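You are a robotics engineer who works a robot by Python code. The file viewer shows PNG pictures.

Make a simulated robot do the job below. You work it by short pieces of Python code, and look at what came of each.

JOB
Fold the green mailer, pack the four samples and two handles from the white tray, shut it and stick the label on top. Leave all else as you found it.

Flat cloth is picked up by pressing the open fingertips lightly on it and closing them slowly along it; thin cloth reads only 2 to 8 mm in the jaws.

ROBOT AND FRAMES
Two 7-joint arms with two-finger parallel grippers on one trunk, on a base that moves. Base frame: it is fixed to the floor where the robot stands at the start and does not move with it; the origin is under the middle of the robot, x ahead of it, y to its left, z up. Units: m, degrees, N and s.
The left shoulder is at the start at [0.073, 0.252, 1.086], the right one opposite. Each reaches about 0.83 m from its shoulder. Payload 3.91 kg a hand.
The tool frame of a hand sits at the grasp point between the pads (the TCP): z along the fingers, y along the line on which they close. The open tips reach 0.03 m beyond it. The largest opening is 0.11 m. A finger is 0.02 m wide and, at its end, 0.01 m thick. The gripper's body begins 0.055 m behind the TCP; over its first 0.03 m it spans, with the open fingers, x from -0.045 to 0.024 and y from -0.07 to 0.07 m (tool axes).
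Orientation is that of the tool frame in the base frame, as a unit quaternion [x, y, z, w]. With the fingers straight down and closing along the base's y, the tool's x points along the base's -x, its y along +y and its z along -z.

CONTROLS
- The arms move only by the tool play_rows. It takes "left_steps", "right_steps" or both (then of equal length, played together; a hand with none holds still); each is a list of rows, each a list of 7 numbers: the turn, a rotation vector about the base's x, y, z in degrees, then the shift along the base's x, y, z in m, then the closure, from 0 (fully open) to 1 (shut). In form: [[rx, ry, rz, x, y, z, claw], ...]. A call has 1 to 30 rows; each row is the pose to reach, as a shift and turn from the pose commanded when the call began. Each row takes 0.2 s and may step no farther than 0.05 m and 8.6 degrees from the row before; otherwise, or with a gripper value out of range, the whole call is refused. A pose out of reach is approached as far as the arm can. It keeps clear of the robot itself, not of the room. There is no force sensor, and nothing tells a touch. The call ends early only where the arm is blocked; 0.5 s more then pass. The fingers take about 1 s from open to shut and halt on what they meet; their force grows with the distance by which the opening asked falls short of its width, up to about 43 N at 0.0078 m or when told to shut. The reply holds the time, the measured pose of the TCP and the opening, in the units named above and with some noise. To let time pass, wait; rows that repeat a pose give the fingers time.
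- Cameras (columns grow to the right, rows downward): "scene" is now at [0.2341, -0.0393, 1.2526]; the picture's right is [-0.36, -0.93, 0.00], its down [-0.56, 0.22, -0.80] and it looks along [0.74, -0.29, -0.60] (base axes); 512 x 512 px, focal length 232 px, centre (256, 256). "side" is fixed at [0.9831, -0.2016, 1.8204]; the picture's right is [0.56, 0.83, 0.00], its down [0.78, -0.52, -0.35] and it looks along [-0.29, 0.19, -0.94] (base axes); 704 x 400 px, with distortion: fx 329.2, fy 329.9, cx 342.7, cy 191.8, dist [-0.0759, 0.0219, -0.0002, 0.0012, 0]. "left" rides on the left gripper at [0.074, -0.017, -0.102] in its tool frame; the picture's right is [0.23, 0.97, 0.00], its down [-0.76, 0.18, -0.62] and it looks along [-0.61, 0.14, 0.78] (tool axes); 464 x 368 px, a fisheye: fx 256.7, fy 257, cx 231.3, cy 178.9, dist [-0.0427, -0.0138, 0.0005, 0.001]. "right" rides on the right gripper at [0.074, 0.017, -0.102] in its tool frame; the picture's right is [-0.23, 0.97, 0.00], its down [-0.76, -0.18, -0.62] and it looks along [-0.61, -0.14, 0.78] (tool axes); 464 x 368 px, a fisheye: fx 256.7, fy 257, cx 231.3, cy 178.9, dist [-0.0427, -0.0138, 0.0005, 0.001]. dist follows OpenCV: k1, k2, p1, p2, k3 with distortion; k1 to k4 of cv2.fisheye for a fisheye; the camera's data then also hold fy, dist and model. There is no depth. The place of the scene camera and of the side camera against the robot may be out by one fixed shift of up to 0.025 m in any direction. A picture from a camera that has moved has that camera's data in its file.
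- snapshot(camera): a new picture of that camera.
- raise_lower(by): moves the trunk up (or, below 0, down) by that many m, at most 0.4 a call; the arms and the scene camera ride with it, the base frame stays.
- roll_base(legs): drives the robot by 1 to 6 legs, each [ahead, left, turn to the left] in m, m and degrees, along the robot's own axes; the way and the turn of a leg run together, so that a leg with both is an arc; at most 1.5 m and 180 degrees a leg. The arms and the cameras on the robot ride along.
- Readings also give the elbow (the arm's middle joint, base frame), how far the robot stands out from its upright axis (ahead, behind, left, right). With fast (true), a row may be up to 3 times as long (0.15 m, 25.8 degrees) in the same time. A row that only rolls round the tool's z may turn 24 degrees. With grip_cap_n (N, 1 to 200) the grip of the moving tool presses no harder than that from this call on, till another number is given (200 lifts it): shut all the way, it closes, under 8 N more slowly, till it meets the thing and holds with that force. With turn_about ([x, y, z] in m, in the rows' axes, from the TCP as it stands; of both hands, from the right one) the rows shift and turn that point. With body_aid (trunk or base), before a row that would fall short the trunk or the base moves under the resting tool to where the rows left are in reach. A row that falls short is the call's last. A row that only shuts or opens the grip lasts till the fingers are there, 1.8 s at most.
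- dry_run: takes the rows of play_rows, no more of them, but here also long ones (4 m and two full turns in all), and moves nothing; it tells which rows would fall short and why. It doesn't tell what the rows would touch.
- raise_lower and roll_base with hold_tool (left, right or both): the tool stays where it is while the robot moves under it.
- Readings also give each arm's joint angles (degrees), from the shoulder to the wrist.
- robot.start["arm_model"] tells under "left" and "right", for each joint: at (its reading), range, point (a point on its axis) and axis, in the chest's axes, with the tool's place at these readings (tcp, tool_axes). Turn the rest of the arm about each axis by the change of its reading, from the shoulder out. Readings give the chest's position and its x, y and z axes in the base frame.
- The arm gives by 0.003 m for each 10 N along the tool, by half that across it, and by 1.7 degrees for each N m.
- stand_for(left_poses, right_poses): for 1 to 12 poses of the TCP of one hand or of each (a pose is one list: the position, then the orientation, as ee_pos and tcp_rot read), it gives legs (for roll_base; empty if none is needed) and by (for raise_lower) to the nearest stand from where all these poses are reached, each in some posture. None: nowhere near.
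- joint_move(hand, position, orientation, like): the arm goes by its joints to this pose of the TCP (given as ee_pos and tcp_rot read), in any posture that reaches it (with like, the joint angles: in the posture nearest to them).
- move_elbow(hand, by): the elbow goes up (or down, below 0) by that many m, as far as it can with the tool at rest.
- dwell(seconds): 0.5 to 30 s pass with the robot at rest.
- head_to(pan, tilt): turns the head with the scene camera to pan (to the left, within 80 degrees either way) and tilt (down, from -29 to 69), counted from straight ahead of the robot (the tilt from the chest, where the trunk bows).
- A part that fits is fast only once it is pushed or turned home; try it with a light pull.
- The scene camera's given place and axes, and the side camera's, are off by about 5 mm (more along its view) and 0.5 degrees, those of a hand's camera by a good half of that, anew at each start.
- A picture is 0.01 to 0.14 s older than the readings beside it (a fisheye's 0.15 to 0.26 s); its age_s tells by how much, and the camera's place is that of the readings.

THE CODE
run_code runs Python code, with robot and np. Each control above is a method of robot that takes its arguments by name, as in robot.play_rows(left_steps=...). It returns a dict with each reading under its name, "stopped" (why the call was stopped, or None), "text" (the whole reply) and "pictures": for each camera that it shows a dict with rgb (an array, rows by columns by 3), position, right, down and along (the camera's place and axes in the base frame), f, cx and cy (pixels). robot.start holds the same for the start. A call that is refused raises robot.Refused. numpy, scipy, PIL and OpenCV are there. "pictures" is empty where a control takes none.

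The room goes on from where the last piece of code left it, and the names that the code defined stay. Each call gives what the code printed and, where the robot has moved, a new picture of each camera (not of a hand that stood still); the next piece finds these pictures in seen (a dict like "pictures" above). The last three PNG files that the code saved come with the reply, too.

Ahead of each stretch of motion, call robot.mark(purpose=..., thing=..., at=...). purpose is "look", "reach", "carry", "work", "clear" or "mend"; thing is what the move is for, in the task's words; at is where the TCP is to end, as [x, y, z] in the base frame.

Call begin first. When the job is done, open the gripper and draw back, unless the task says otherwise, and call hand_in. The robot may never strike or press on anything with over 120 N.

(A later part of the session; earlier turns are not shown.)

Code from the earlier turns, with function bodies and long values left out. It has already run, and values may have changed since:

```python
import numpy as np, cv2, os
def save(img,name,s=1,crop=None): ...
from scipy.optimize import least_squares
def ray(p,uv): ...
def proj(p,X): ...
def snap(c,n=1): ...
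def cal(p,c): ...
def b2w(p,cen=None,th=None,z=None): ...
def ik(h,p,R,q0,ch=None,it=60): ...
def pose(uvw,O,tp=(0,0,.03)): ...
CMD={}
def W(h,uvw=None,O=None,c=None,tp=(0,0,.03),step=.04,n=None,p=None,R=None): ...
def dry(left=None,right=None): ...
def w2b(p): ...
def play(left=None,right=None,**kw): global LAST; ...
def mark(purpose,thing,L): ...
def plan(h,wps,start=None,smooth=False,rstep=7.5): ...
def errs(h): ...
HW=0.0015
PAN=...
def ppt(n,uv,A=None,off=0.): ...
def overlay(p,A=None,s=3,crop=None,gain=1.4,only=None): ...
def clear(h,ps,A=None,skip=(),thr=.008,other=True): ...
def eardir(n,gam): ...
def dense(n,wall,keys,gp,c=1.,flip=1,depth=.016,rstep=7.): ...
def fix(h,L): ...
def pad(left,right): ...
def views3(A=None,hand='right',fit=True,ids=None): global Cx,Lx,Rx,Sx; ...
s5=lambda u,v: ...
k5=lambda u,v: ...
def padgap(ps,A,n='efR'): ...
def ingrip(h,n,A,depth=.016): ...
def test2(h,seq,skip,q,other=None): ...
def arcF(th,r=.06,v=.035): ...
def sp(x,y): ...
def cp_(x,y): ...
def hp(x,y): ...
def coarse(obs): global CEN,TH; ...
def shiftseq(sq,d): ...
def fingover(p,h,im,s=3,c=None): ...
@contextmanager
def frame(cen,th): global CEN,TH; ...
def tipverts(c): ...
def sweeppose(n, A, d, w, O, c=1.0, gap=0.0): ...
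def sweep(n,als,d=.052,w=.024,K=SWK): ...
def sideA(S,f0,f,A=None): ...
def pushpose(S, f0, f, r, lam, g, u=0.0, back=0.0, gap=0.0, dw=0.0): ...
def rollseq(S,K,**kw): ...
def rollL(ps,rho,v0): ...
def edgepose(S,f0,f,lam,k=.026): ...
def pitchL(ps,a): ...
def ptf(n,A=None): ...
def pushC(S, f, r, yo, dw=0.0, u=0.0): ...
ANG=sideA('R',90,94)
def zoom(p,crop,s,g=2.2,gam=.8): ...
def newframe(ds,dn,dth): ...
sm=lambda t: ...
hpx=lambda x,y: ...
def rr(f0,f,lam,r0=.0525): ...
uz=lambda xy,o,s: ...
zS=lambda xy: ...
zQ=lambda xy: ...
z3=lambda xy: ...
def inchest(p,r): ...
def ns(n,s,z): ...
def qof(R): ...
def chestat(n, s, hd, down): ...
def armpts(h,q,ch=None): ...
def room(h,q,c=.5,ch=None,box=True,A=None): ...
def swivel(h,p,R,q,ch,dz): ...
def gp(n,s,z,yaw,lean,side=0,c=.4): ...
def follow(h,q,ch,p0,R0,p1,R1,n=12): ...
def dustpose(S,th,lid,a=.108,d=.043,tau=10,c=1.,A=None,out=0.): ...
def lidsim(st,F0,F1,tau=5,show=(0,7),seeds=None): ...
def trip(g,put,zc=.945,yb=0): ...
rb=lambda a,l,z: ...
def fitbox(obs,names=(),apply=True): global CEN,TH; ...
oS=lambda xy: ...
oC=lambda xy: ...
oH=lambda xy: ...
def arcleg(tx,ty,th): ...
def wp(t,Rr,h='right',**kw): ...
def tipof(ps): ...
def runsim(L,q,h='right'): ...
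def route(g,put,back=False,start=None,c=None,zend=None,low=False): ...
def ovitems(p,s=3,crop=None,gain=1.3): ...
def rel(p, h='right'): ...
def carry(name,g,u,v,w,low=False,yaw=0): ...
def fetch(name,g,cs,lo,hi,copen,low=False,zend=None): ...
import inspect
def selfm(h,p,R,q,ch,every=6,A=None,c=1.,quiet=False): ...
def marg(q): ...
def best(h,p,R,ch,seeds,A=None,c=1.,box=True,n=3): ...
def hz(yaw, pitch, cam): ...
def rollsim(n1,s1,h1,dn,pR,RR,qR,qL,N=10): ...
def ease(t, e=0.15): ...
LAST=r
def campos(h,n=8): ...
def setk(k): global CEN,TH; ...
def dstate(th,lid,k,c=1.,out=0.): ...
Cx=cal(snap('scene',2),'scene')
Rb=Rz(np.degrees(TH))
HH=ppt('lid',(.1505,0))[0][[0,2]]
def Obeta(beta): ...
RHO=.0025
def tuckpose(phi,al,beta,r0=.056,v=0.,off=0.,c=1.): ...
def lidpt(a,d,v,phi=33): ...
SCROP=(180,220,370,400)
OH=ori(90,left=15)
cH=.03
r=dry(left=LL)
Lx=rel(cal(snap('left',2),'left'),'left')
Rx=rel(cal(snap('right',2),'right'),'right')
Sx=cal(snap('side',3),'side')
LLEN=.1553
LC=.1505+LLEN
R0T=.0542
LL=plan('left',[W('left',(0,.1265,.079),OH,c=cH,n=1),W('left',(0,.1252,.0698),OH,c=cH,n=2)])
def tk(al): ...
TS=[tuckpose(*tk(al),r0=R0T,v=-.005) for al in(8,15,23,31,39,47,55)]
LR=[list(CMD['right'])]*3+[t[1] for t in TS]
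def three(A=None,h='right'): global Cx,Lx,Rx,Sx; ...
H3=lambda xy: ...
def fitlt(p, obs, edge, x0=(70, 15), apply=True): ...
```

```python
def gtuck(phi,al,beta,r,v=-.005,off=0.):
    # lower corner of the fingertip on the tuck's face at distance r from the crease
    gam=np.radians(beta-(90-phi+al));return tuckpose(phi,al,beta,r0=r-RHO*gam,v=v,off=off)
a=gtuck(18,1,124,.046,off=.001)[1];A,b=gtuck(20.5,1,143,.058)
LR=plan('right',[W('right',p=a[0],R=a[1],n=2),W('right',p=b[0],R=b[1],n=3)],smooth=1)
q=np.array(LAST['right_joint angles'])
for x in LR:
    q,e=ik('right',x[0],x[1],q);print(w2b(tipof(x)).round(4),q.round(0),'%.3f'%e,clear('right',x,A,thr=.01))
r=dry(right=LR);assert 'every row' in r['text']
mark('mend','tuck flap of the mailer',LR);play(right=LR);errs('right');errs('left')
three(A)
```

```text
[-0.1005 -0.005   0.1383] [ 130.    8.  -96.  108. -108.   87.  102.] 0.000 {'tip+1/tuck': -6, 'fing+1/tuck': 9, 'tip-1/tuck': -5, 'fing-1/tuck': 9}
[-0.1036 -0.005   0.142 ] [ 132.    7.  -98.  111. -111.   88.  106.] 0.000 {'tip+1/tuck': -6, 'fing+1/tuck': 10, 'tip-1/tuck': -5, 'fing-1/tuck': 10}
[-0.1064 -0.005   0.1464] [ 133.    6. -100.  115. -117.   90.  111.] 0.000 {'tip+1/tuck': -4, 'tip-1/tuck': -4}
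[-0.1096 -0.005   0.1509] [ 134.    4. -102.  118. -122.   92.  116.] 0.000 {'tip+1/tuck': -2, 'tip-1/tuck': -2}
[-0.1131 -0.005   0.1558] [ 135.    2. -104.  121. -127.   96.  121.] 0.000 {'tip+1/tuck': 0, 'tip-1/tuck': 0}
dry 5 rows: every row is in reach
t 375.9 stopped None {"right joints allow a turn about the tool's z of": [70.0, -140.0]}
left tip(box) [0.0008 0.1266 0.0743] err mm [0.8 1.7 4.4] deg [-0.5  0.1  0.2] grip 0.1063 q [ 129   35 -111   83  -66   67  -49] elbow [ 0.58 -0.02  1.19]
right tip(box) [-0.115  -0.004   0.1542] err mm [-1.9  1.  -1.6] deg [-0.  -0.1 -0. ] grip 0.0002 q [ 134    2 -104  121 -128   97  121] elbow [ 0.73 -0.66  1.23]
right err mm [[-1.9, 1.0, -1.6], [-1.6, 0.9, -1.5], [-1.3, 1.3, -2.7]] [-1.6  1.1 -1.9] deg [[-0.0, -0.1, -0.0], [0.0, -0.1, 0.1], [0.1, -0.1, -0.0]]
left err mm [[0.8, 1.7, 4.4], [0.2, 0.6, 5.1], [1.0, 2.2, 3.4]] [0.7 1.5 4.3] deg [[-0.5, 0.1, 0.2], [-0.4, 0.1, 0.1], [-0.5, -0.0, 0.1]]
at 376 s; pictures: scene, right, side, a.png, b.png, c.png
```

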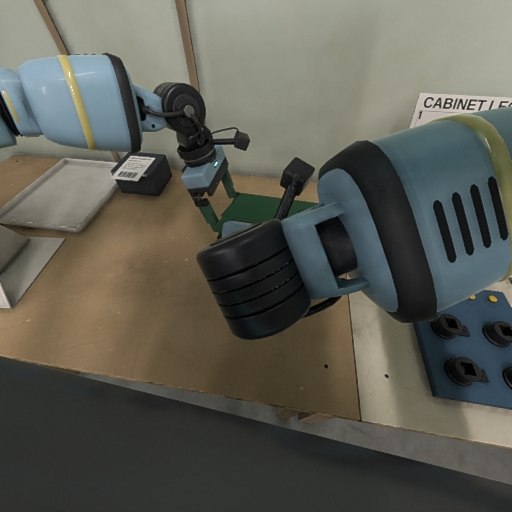

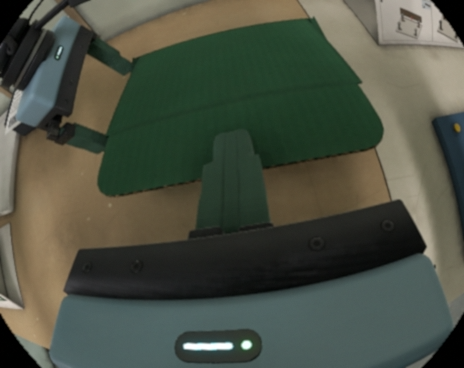

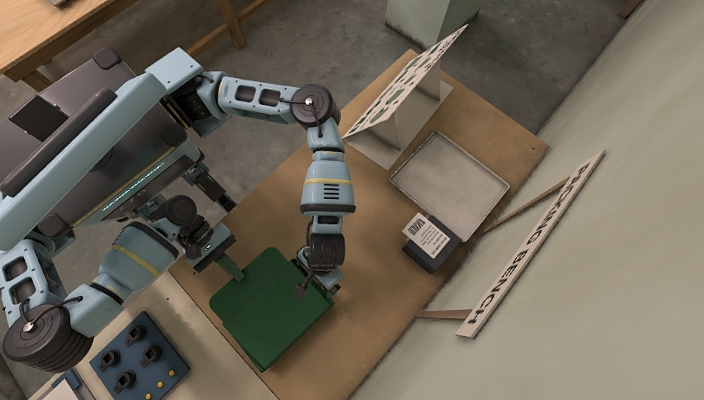

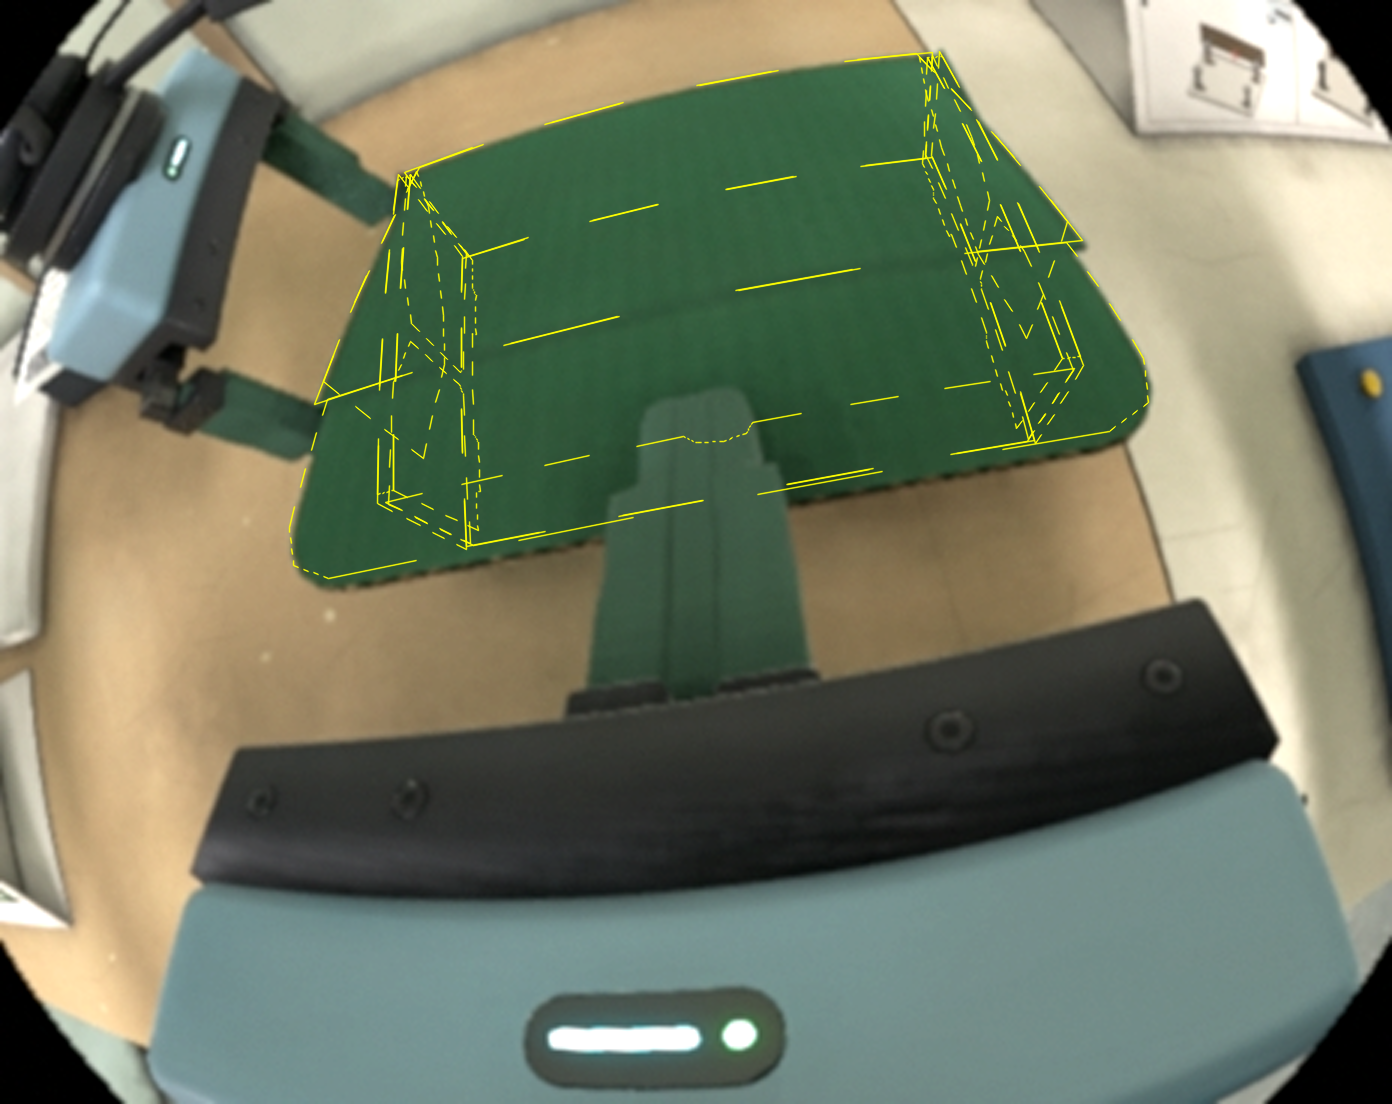

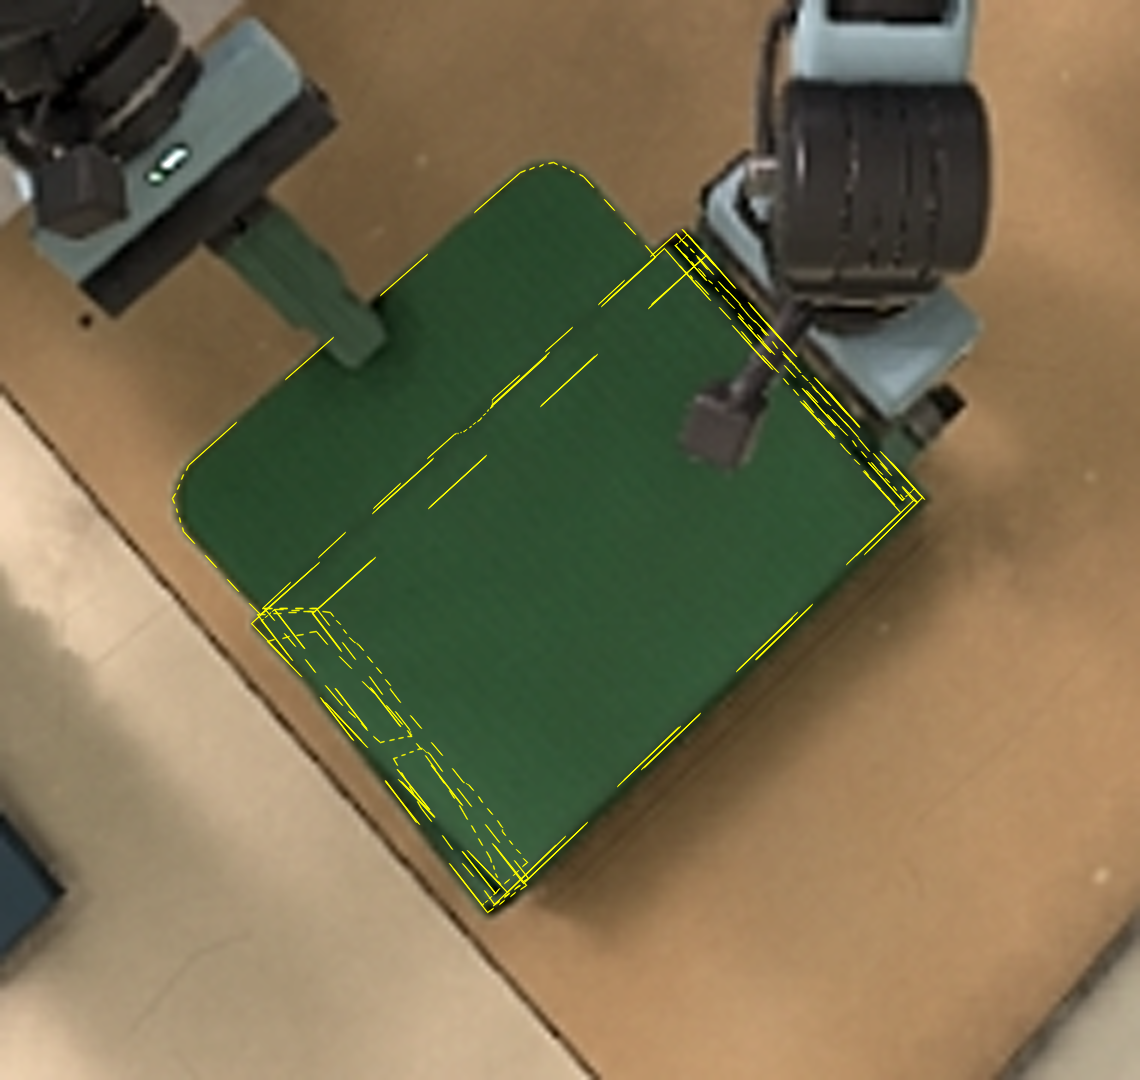

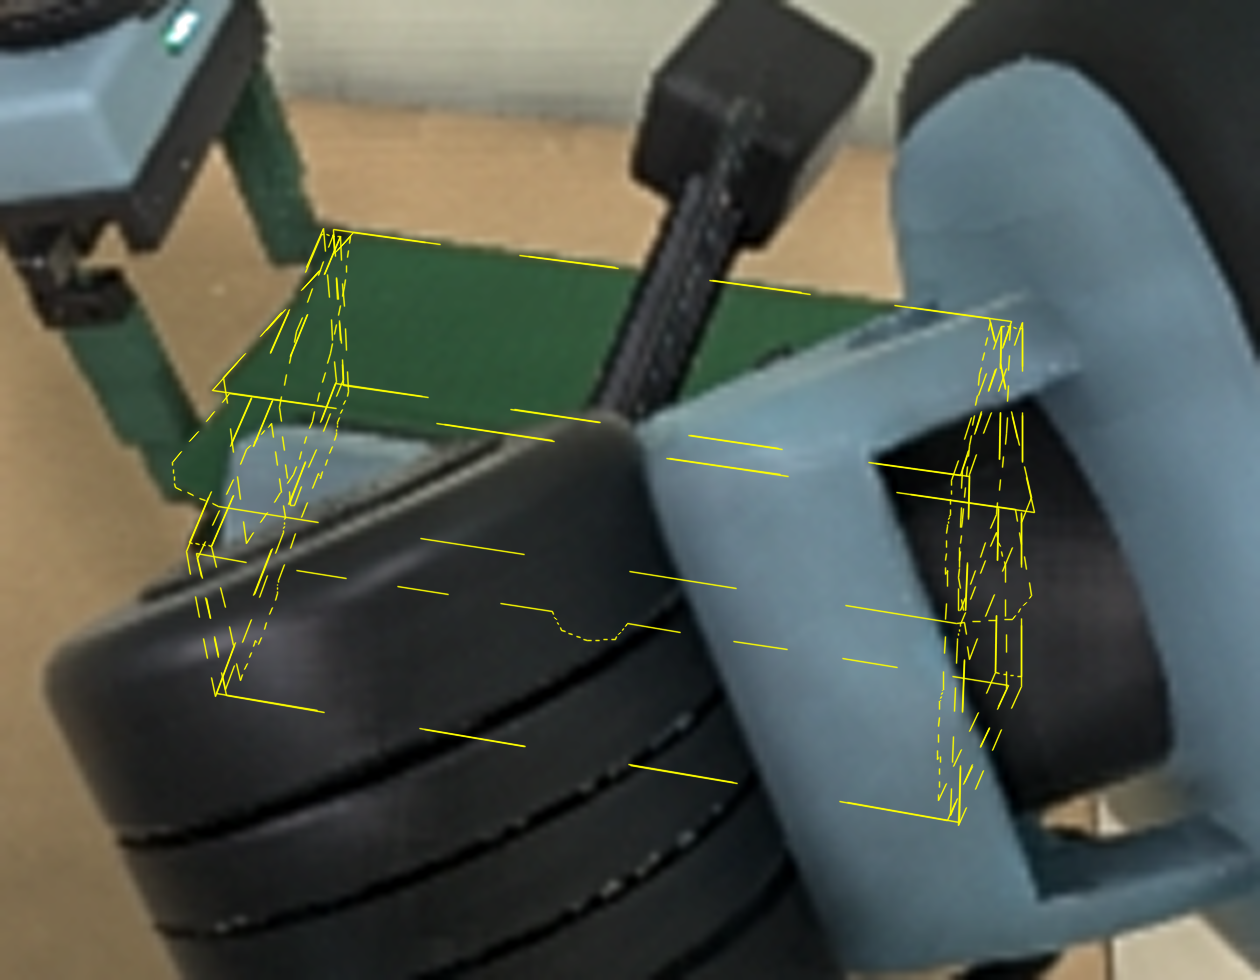

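```python
Rx=cal(snap('right',4),'right');Rr_=rel(Rx,'right')
save(zoom(Rx,(90,60,400,210),4,g=1.8),'a.png')
def toolxz(X,h='right'): return ((b2w(X)-CMD[h][0])@CMD[h][1])
x=fitlt(Rr_,[('lid',(LC,.113),H3((313,410))),('lid',(LC,-.113),H3((1086,248))),('lid',(.1505,-.113),H3((925,53)))],[H3(p) for p in[(380,578),(580,541),(815,495),(1080,450)]],x0=(70,1))
print(toolxz(ppt('tuck',(.371,-.005),off=-.00125)+[x[2],x[3],0]))
for sgn in(1,-1):
    X=w2b(CMD['right'][0]+CMD['right'][1]@[sgn*.01,0,.03]);R,t=ptf('tuck');print(sgn,X.round(4),(R.T@(X-t)-[LC,0,HW]).round(4))
im=overlay(Rr_,None,s=4,crop=(90,60,400,210),gain=1.8,only=('lid','tuck'))
for xz in[(.01,.03),(-.01,.03)]:
    for y in(-.01,.01):
        uv=(proj(Rr_,(CMD['right'][0]+CMD['right'][1]@[xz[0],y,xz[1]])[None])[0]-[90,60]+.5)*4-.5;cv2.circle(im,tuple(map(int,uv.round())),3,(255,0,0),-1)
save(im,'b.png')
```

```text
lid 71.0 (phi 20.0) tuck 1.6 [ 0.4 -1.5] [ 0.3  0.2  0.8 -0.3 -1.6  0.7  0.3 -0.2  0.4 -0.5  0.3 -0.5]
[[-0.0142  0.0015  0.0224]]
1 [-0.1071 -0.005   0.1637] [ 0.0499 -0.005  -0.0219]
-1 [-0.1191 -0.005   0.1478] [ 0.0563 -0.005  -0.0029]
at 376 s; pictures: a.png, b.png
```

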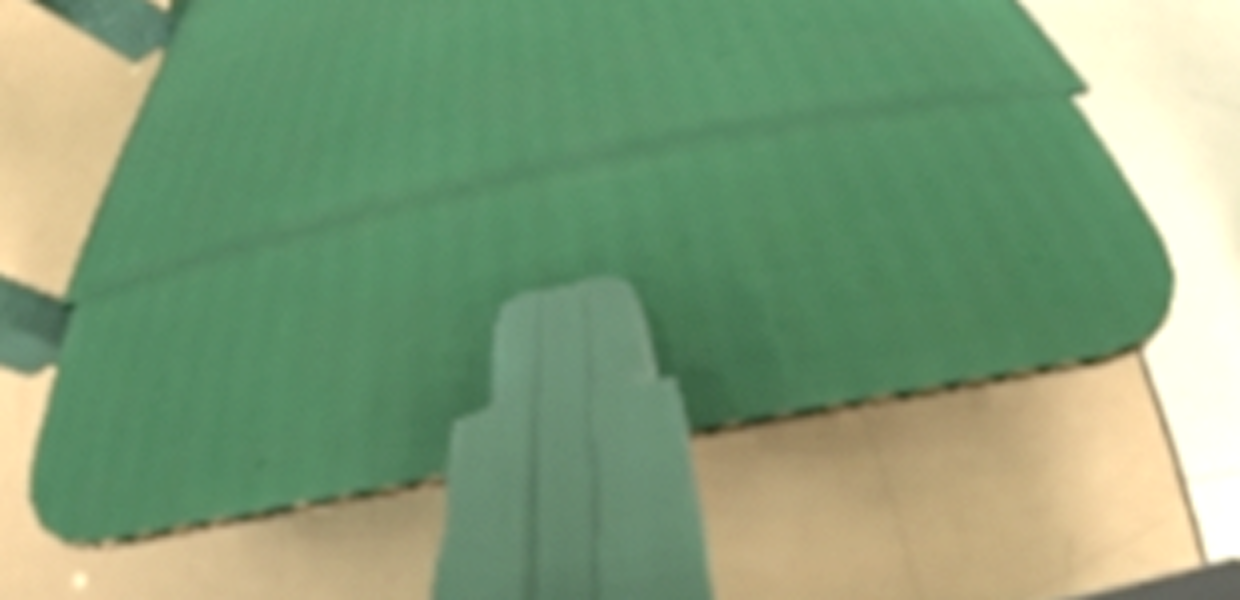

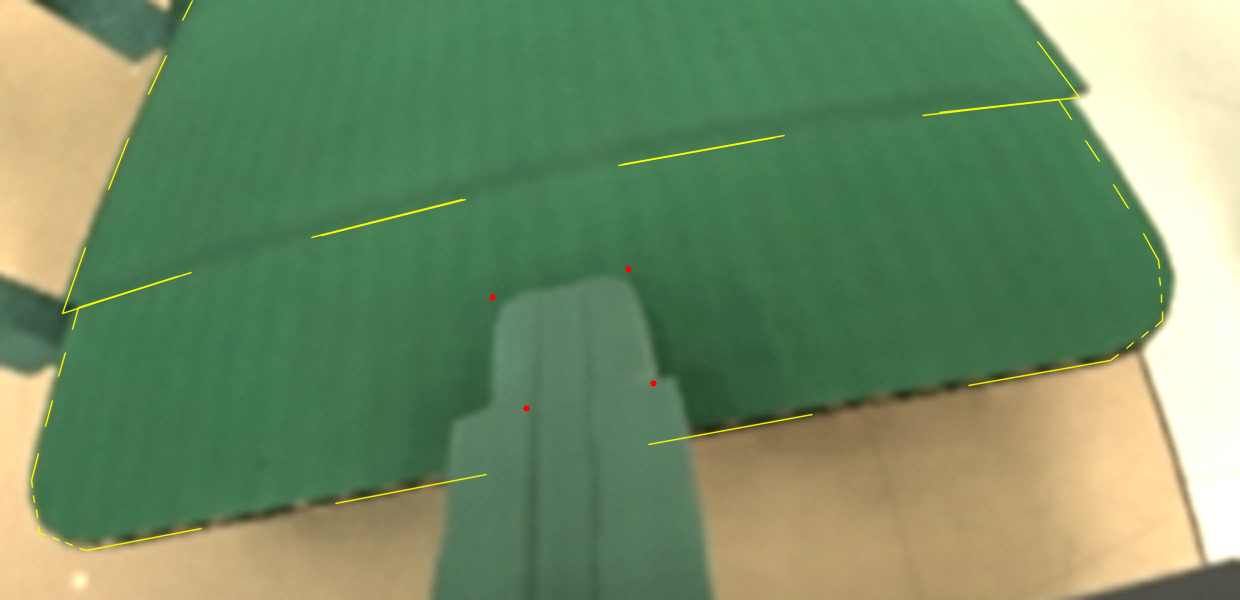

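```python
Ew=w2b(CMD['right'][0]+CMD['right'][1]@[-.0128,0,.021])[[0,2]];RE=np.linalg.norm(Ew-HH);PSI=np.degrees(np.arctan2(Ew[1]-HH[1],HH[0]-Ew[0]));print(Ew,RE,PSI)
def pinpose(X,beta,xc,v=-.005):
    return [*pose((X[0],v,X[1]),Obeta(beta),tp=(xc,0,.03)),1.]
pol=lambda rho,psi:HH+rho*np.array([-np.cos(np.radians(psi)),np.sin(np.radians(psi))])
b=pinpose(pol(RE,PSI+1.0),143,-.0065)
print(w2b(tipof(b)),w2b(tipof(CMD['right'])))
mid=[CMD['right'][0]*.35+b[0]*.65+Rb@[0,0,.0012],b[1],1.]
LR=[mid,b];mark('mend','tuck flap of the mailer',LR);play(right=LR);errs('right')
def edgeview():
    global Rx,Rr_
    Rx=cal(snap('right',4),'right');Rr_=rel(Rx,'right')
    im=zoom(Rx,(90,60,400,210),4,g=1.8)
    for x_ in(.01,.005,0,-.005,-.01):
        uv=(proj(Rr_,np.array([CMD['right'][0]+CMD['right'][1]@[x_,y,.03] for y in np.r_[np.linspace(-.035,-.015,5),np.linspace(.015,.035,5)]]))-[90,60]+.5)*4-.5
        for p_ in uv: cv2.circle(im,tuple(map(int,p_.round())),1,(255,0,0) if x_ else (0,0,255),-1)
    save(im,'a.png')
edgeview();Sx=cal(snap('side',3),'side');save(overlay(Sx,None,s=6,crop=SCROP),'b.png')
```

```text
[-0.128  0.151] 0.22109478432858667 20.370827234758703
[-0.1227 -0.005   0.1597] [-0.1131 -0.005   0.1558]
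t 376.6 stopped None {"right joints allow a turn about the tool's z of": [70.0, -140.0]}
left tip(box) [0.0008 0.1266 0.0743] err mm [0.8 1.7 4.4] deg [-0.5  0.1  0.2] grip 0.1063 q [ 129   35 -111   83  -66   67  -49] elbow [ 0.58 -0.02  1.19]
right tip(box) [-0.1227 -0.0044  0.159 ] err mm [ 0.   0.5 -0.8] deg [ 0.1 -0.1  0.1] grip 0.0002 q [ 134    2 -103  122 -127   98  122] elbow [ 0.72 -0.65  1.23]
right err mm [[0.0, 0.5, -0.8], [0.5, 0.7, -2.8], [0.3, 1.2, -2.9]] [ 0.3  0.8 -2.2] deg [[0.1, -0.1, 0.1], [0.2, -0.1, 0.3], [0.0, -0.1, 0.1]]
at 377 s; pictures: scene, right, side, a.png, b.png
```

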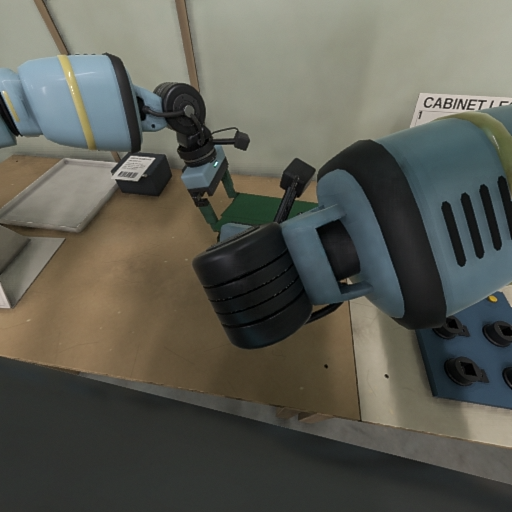

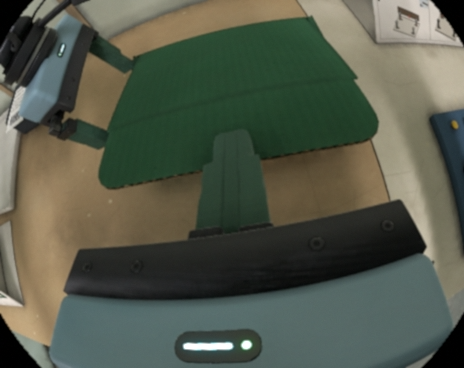

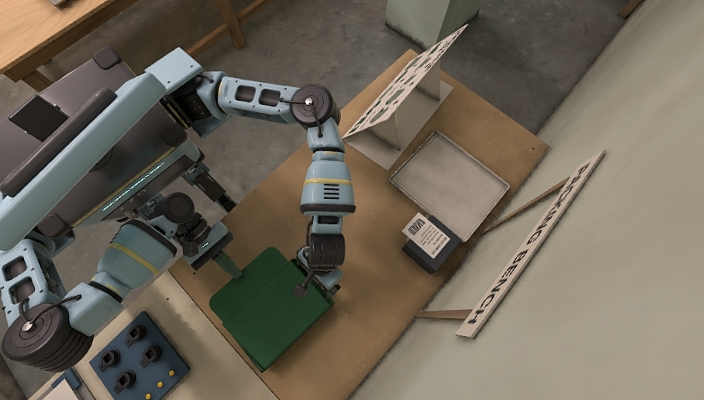

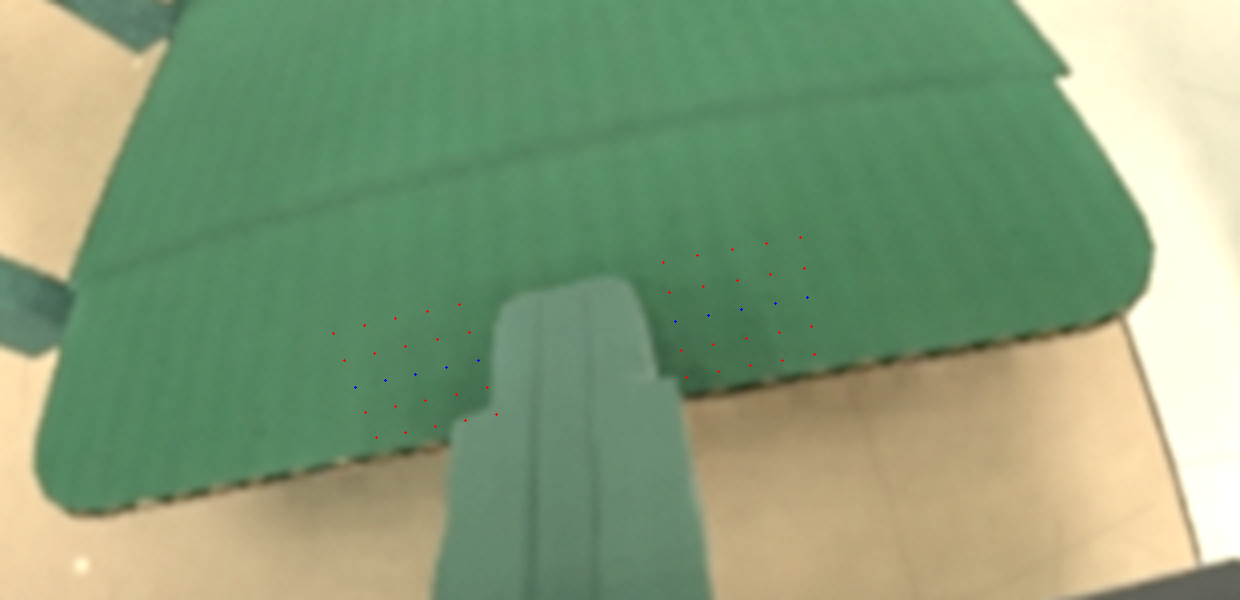

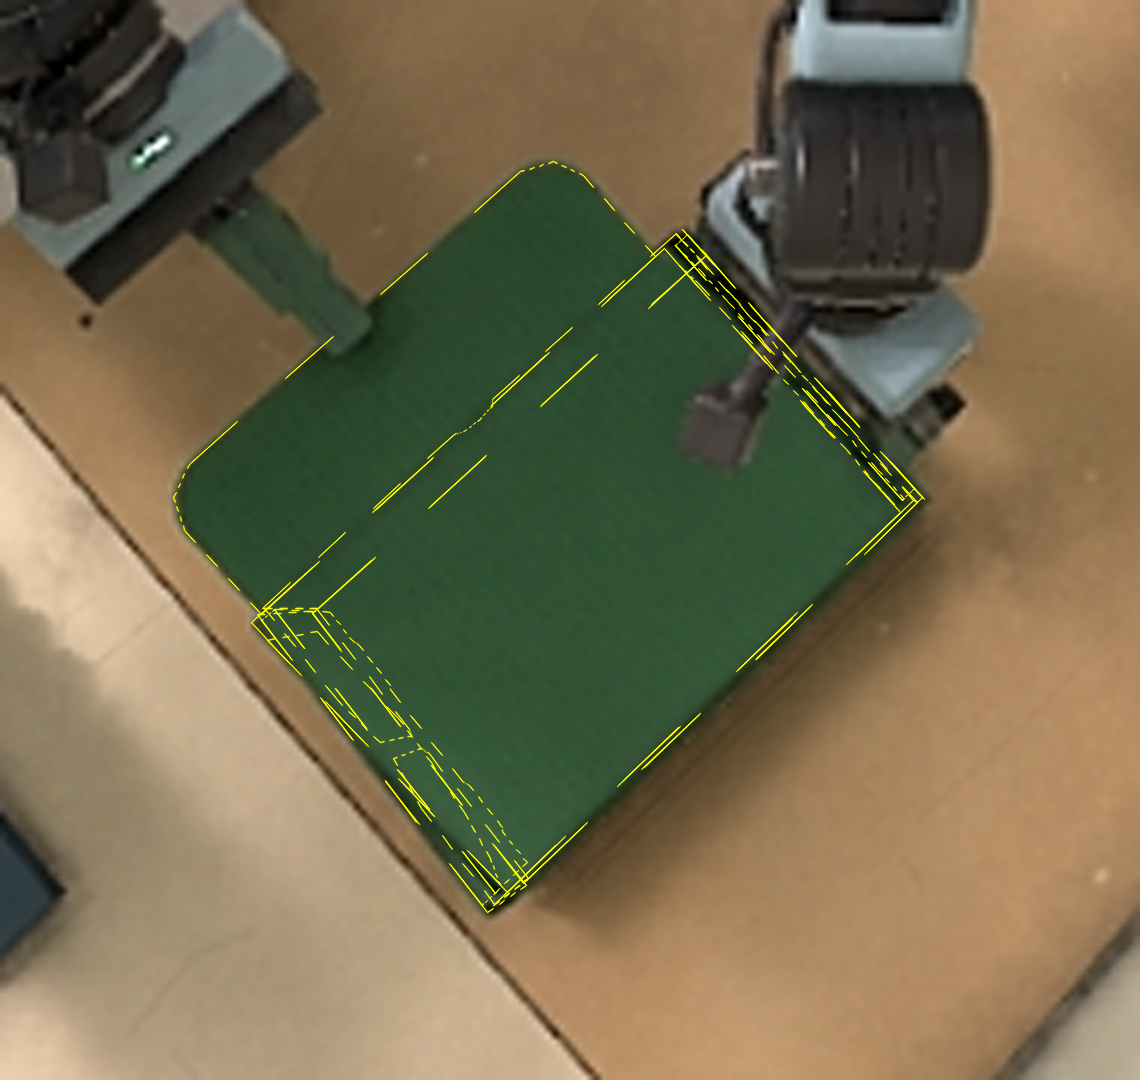

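```python
Z4=lambda xy:uz(xy,(90,60),4)
x=fitlt(Rr_,[('lid',(LC,.113),Z4((70,290))),('lid',(LC,-.113),Z4((1071,71)))],[Z4(p) for p in[(160,499),(430,442),(700,392),(1060,324)]],x0=(70,1),apply=False)
A=dict(ANG,lid=x[0],tuck=x[1]);print(toolxz(ppt('tuck',(.371,-.005),A,off=-.00125)+[x[2],x[3],0]))
def edgeray(pts,h='right'):
    o=(np.array(Rr_['position'])-CMD[h][0])@CMD[h][1];D=ray(Rr_,[Z4(p) for p in pts])@CMD[h][1]
    return np.array([o[0]+d[0]*(.03-o[2])/d[2] for d in D])
print(edgeray([(160,499),(430,442),(700,392),(1060,324)]), edgeray([(540,288),(585,280)]))
save(overlay(cal(snap('left',3),'left'),A),'a.png')
```

```text
lid 71.3 (phi 19.7) tuck 2.0 [-1.1 -0.3] [ 0.1 -1.  -0.4  0.7 -0.5  0.  -0.3  0.8 -0.8 -0.1]
[[-0.0141  0.0003  0.0318]]
[-0.0133 -0.0129 -0.0132 -0.0123] [0.0097 0.0096]
at 377 s; pictures: a.png
```

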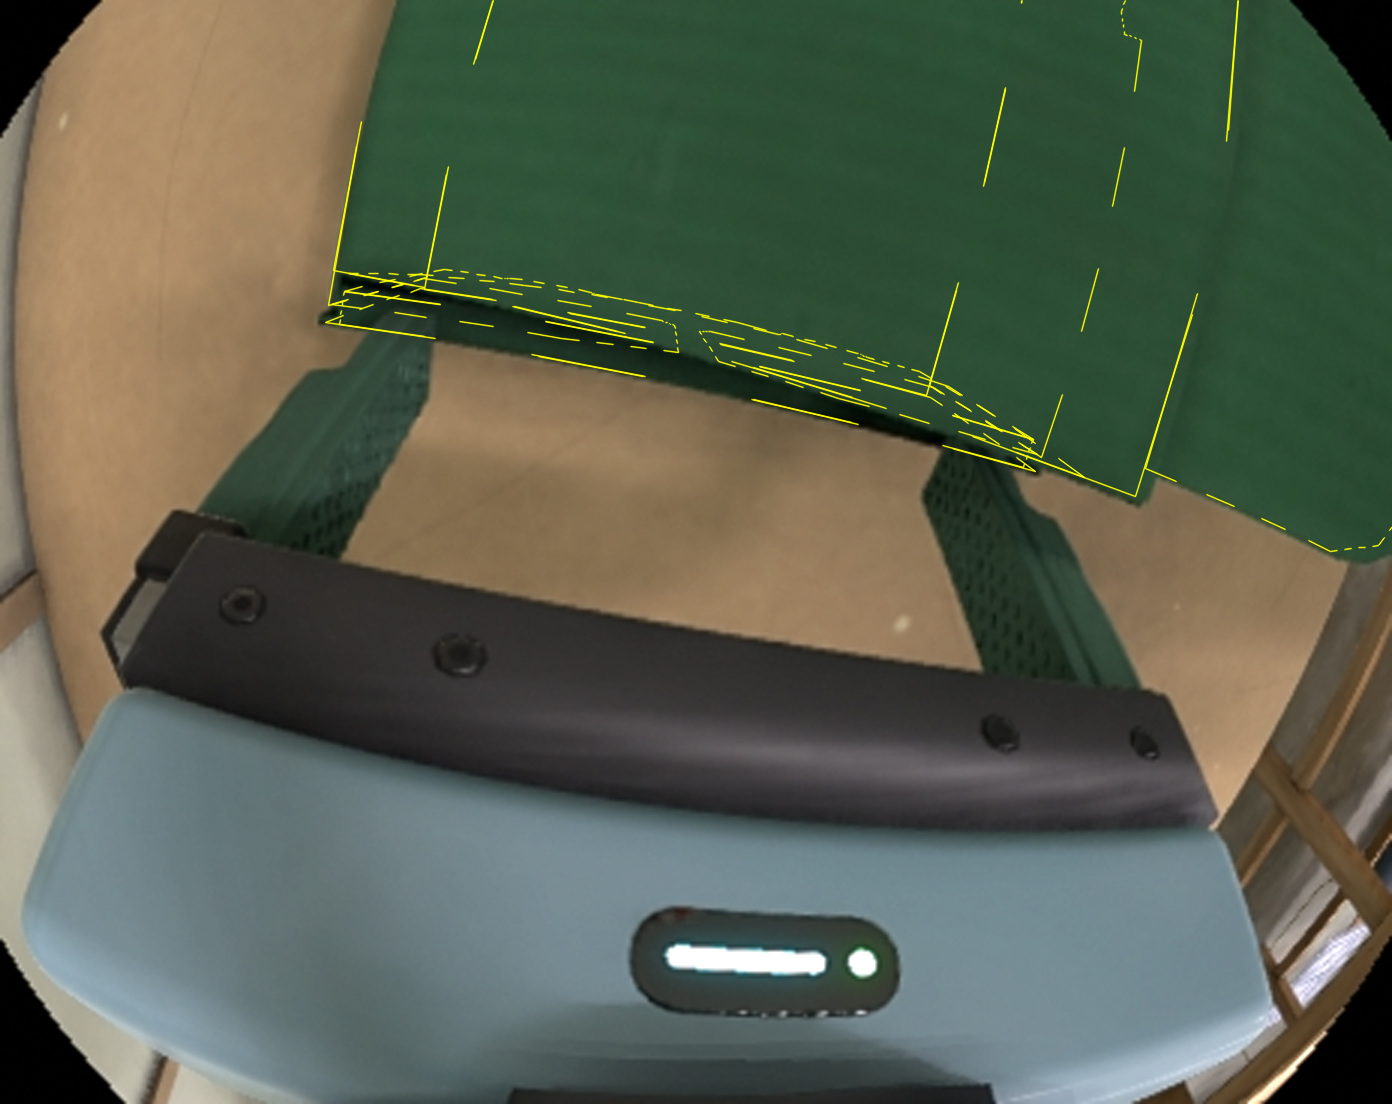

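```python
p,R,_=CMD['right'];T=lambda dx,dz:[p+R@[dx,0,dz],R.copy(),1.]
LR=[T(-.003,-.0035),T(-.0105,-.004),T(-.0085,.0035)]
mark('mend','tuck flap of the mailer',LR);play(right=LR);errs('right');errs('left')
edgeview();Sx=cal(snap('side',3),'side');save(overlay(Sx,None,s=6,crop=SCROP),'b.png')
```

```text
t 377.7 stopped None {"right joints allow a turn about the tool's z of": [60.0, -140.0]}
left tip(box) [0.0008 0.1266 0.0743] err mm [0.8 1.7 4.4] deg [-0.5  0.1  0.2] grip 0.1063 q [ 129   35 -111   83  -66   67  -49] elbow [ 0.58 -0.02  1.19]
right tip(box) [-0.1256 -0.005   0.1498] err mm [-0.6 -0.1 -1.1] deg [-0.  -0.   0.1] grip 0.0002 q [ 133    2 -104  122 -128   98  122] elbow [ 0.73 -0.65  1.22]
right err mm [[-0.6, -0.1, -1.1], [-1.4, 0.4, -0.7], [-0.9, 1.0, -2.3]] [-1.   0.5 -1.4] deg [[-0.0, -0.0, 0.1], [0.1, 0.0, 0.1], [-0.0, -0.0, 0.1]]
left err mm [[0.8, 1.7, 4.4], [0.3, 0.6, 5.1], [1.1, 2.2, 3.3]] [0.7 1.5 4.3] deg [[-0.5, 0.1, 0.2], [-0.4, 0.1, 0.2], [-0.5, 0.0, 0.2]]
at 378 s; pictures: scene, right, side, a.png, b.png
```

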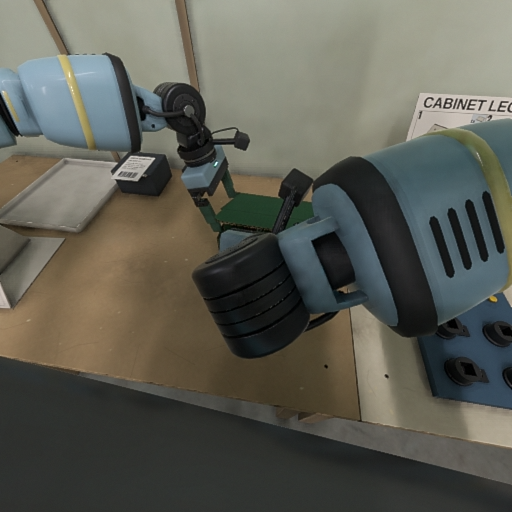

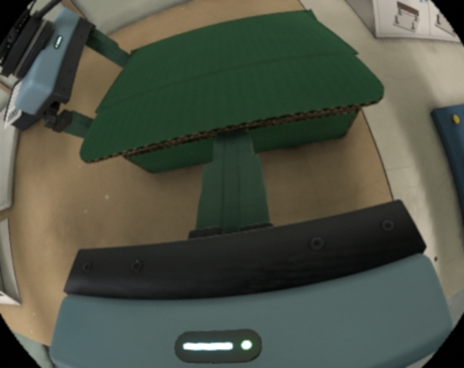

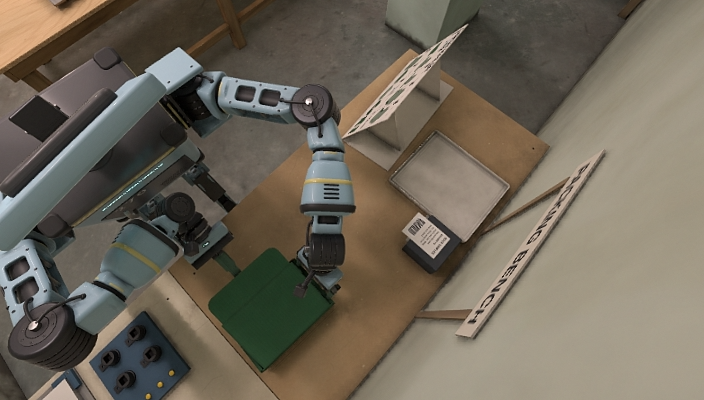

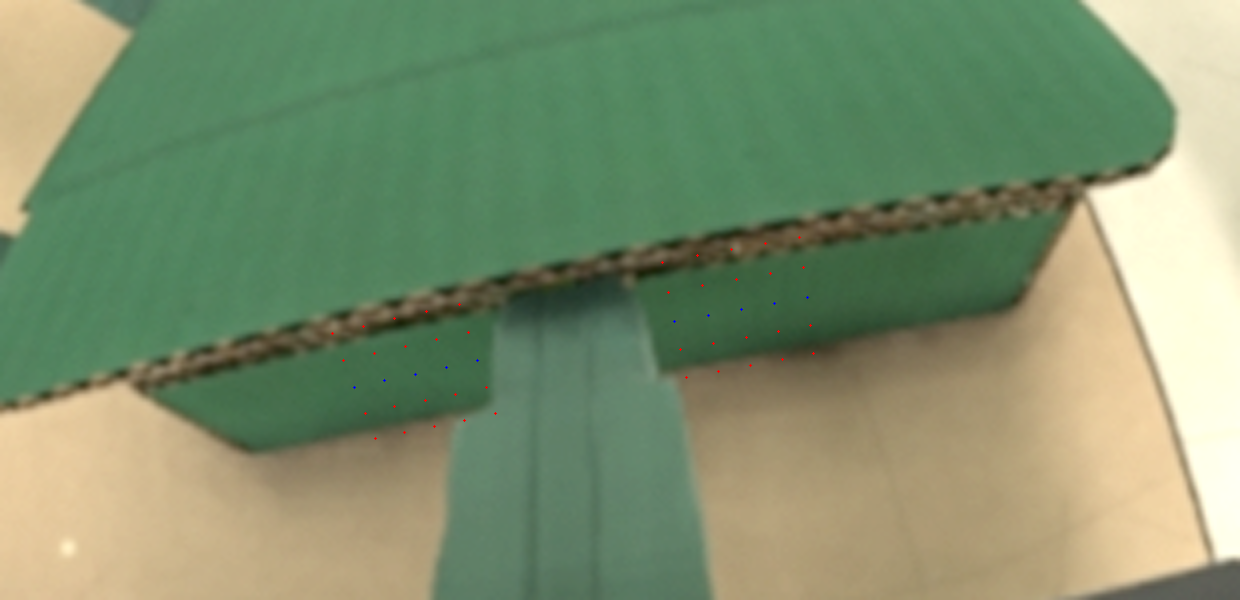

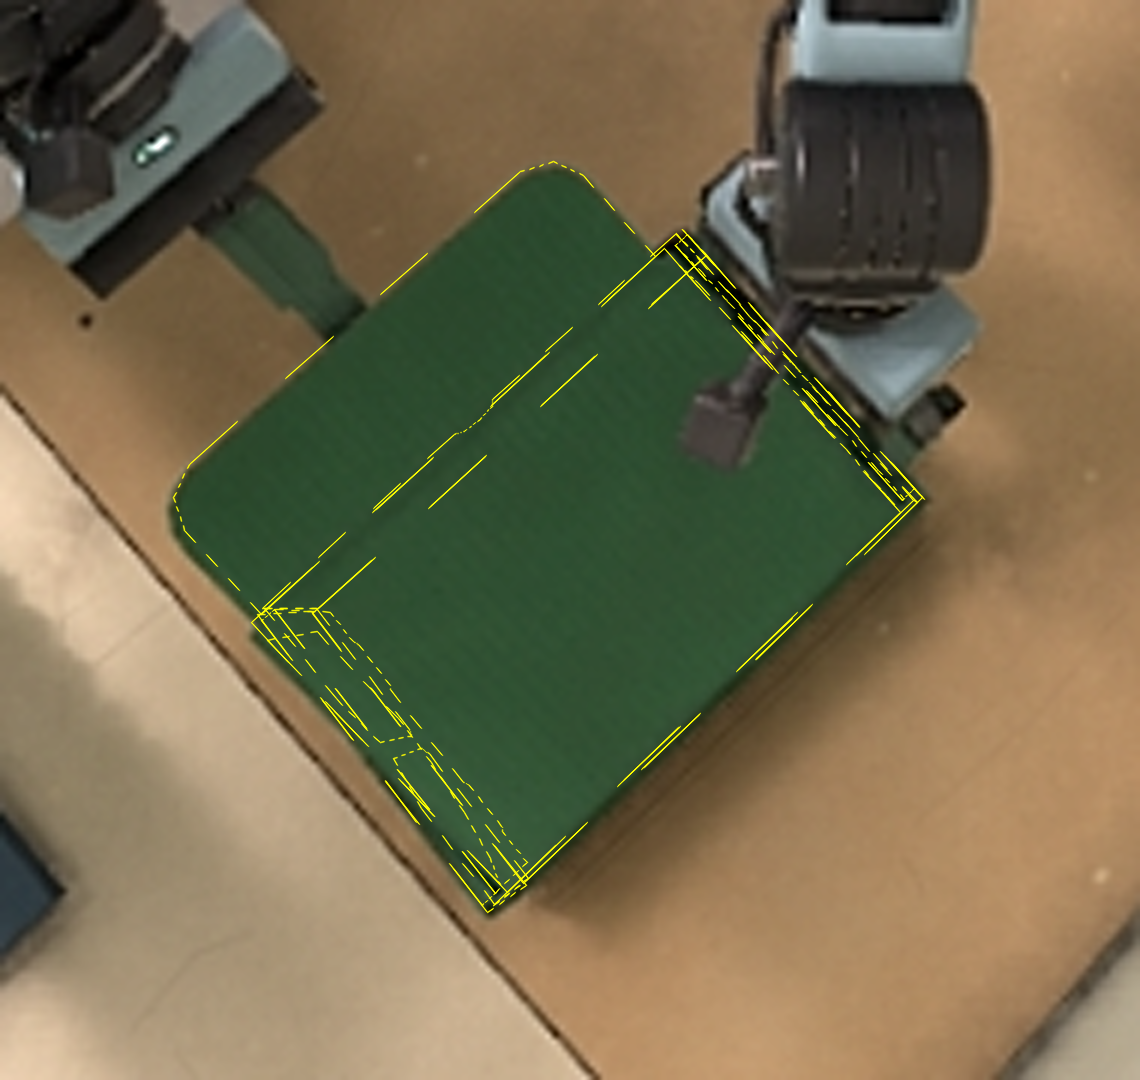

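```python
R1=Rr_;Rx=cal(snap('right',4),'right');Rr_=rel(Rx,'right')
print(np.abs(R1['rgb'].astype(float)-Rr_['rgb']).max())
x=fitlt(Rr_,[('lid',(LC,.113),Z4((21,206))),('lid',(.1505,-.113),np.array([306,10.5]))],[Z4(p) for p in[(60,387),(300,318),(700,229),(1120,164)]],x0=(66,1),apply=True)
print(toolxz(ppt('tuck',(.371,-.005),off=-.00125)+[x[2],x[3],0]))
save(overlay(Rr_,None),'a.png');save(overlay(cal(snap('left',3),'left'),None),'b.png');save(overlay(cal(snap('side',3),'side'),None,s=6,crop=SCROP),'c.png')
```

```text
19.0
lid 65.2 (phi 25.8) tuck 1.8 [-1.1 -3.1] [ 0.3 -0.2 -0.9 -0.2 -0.8 -0.1  0.2  0.7 -0.7 -1. ]
[[0.0175 0.0031 0.0224]]
at 378 s; pictures: a.png, b.png, c.png
```

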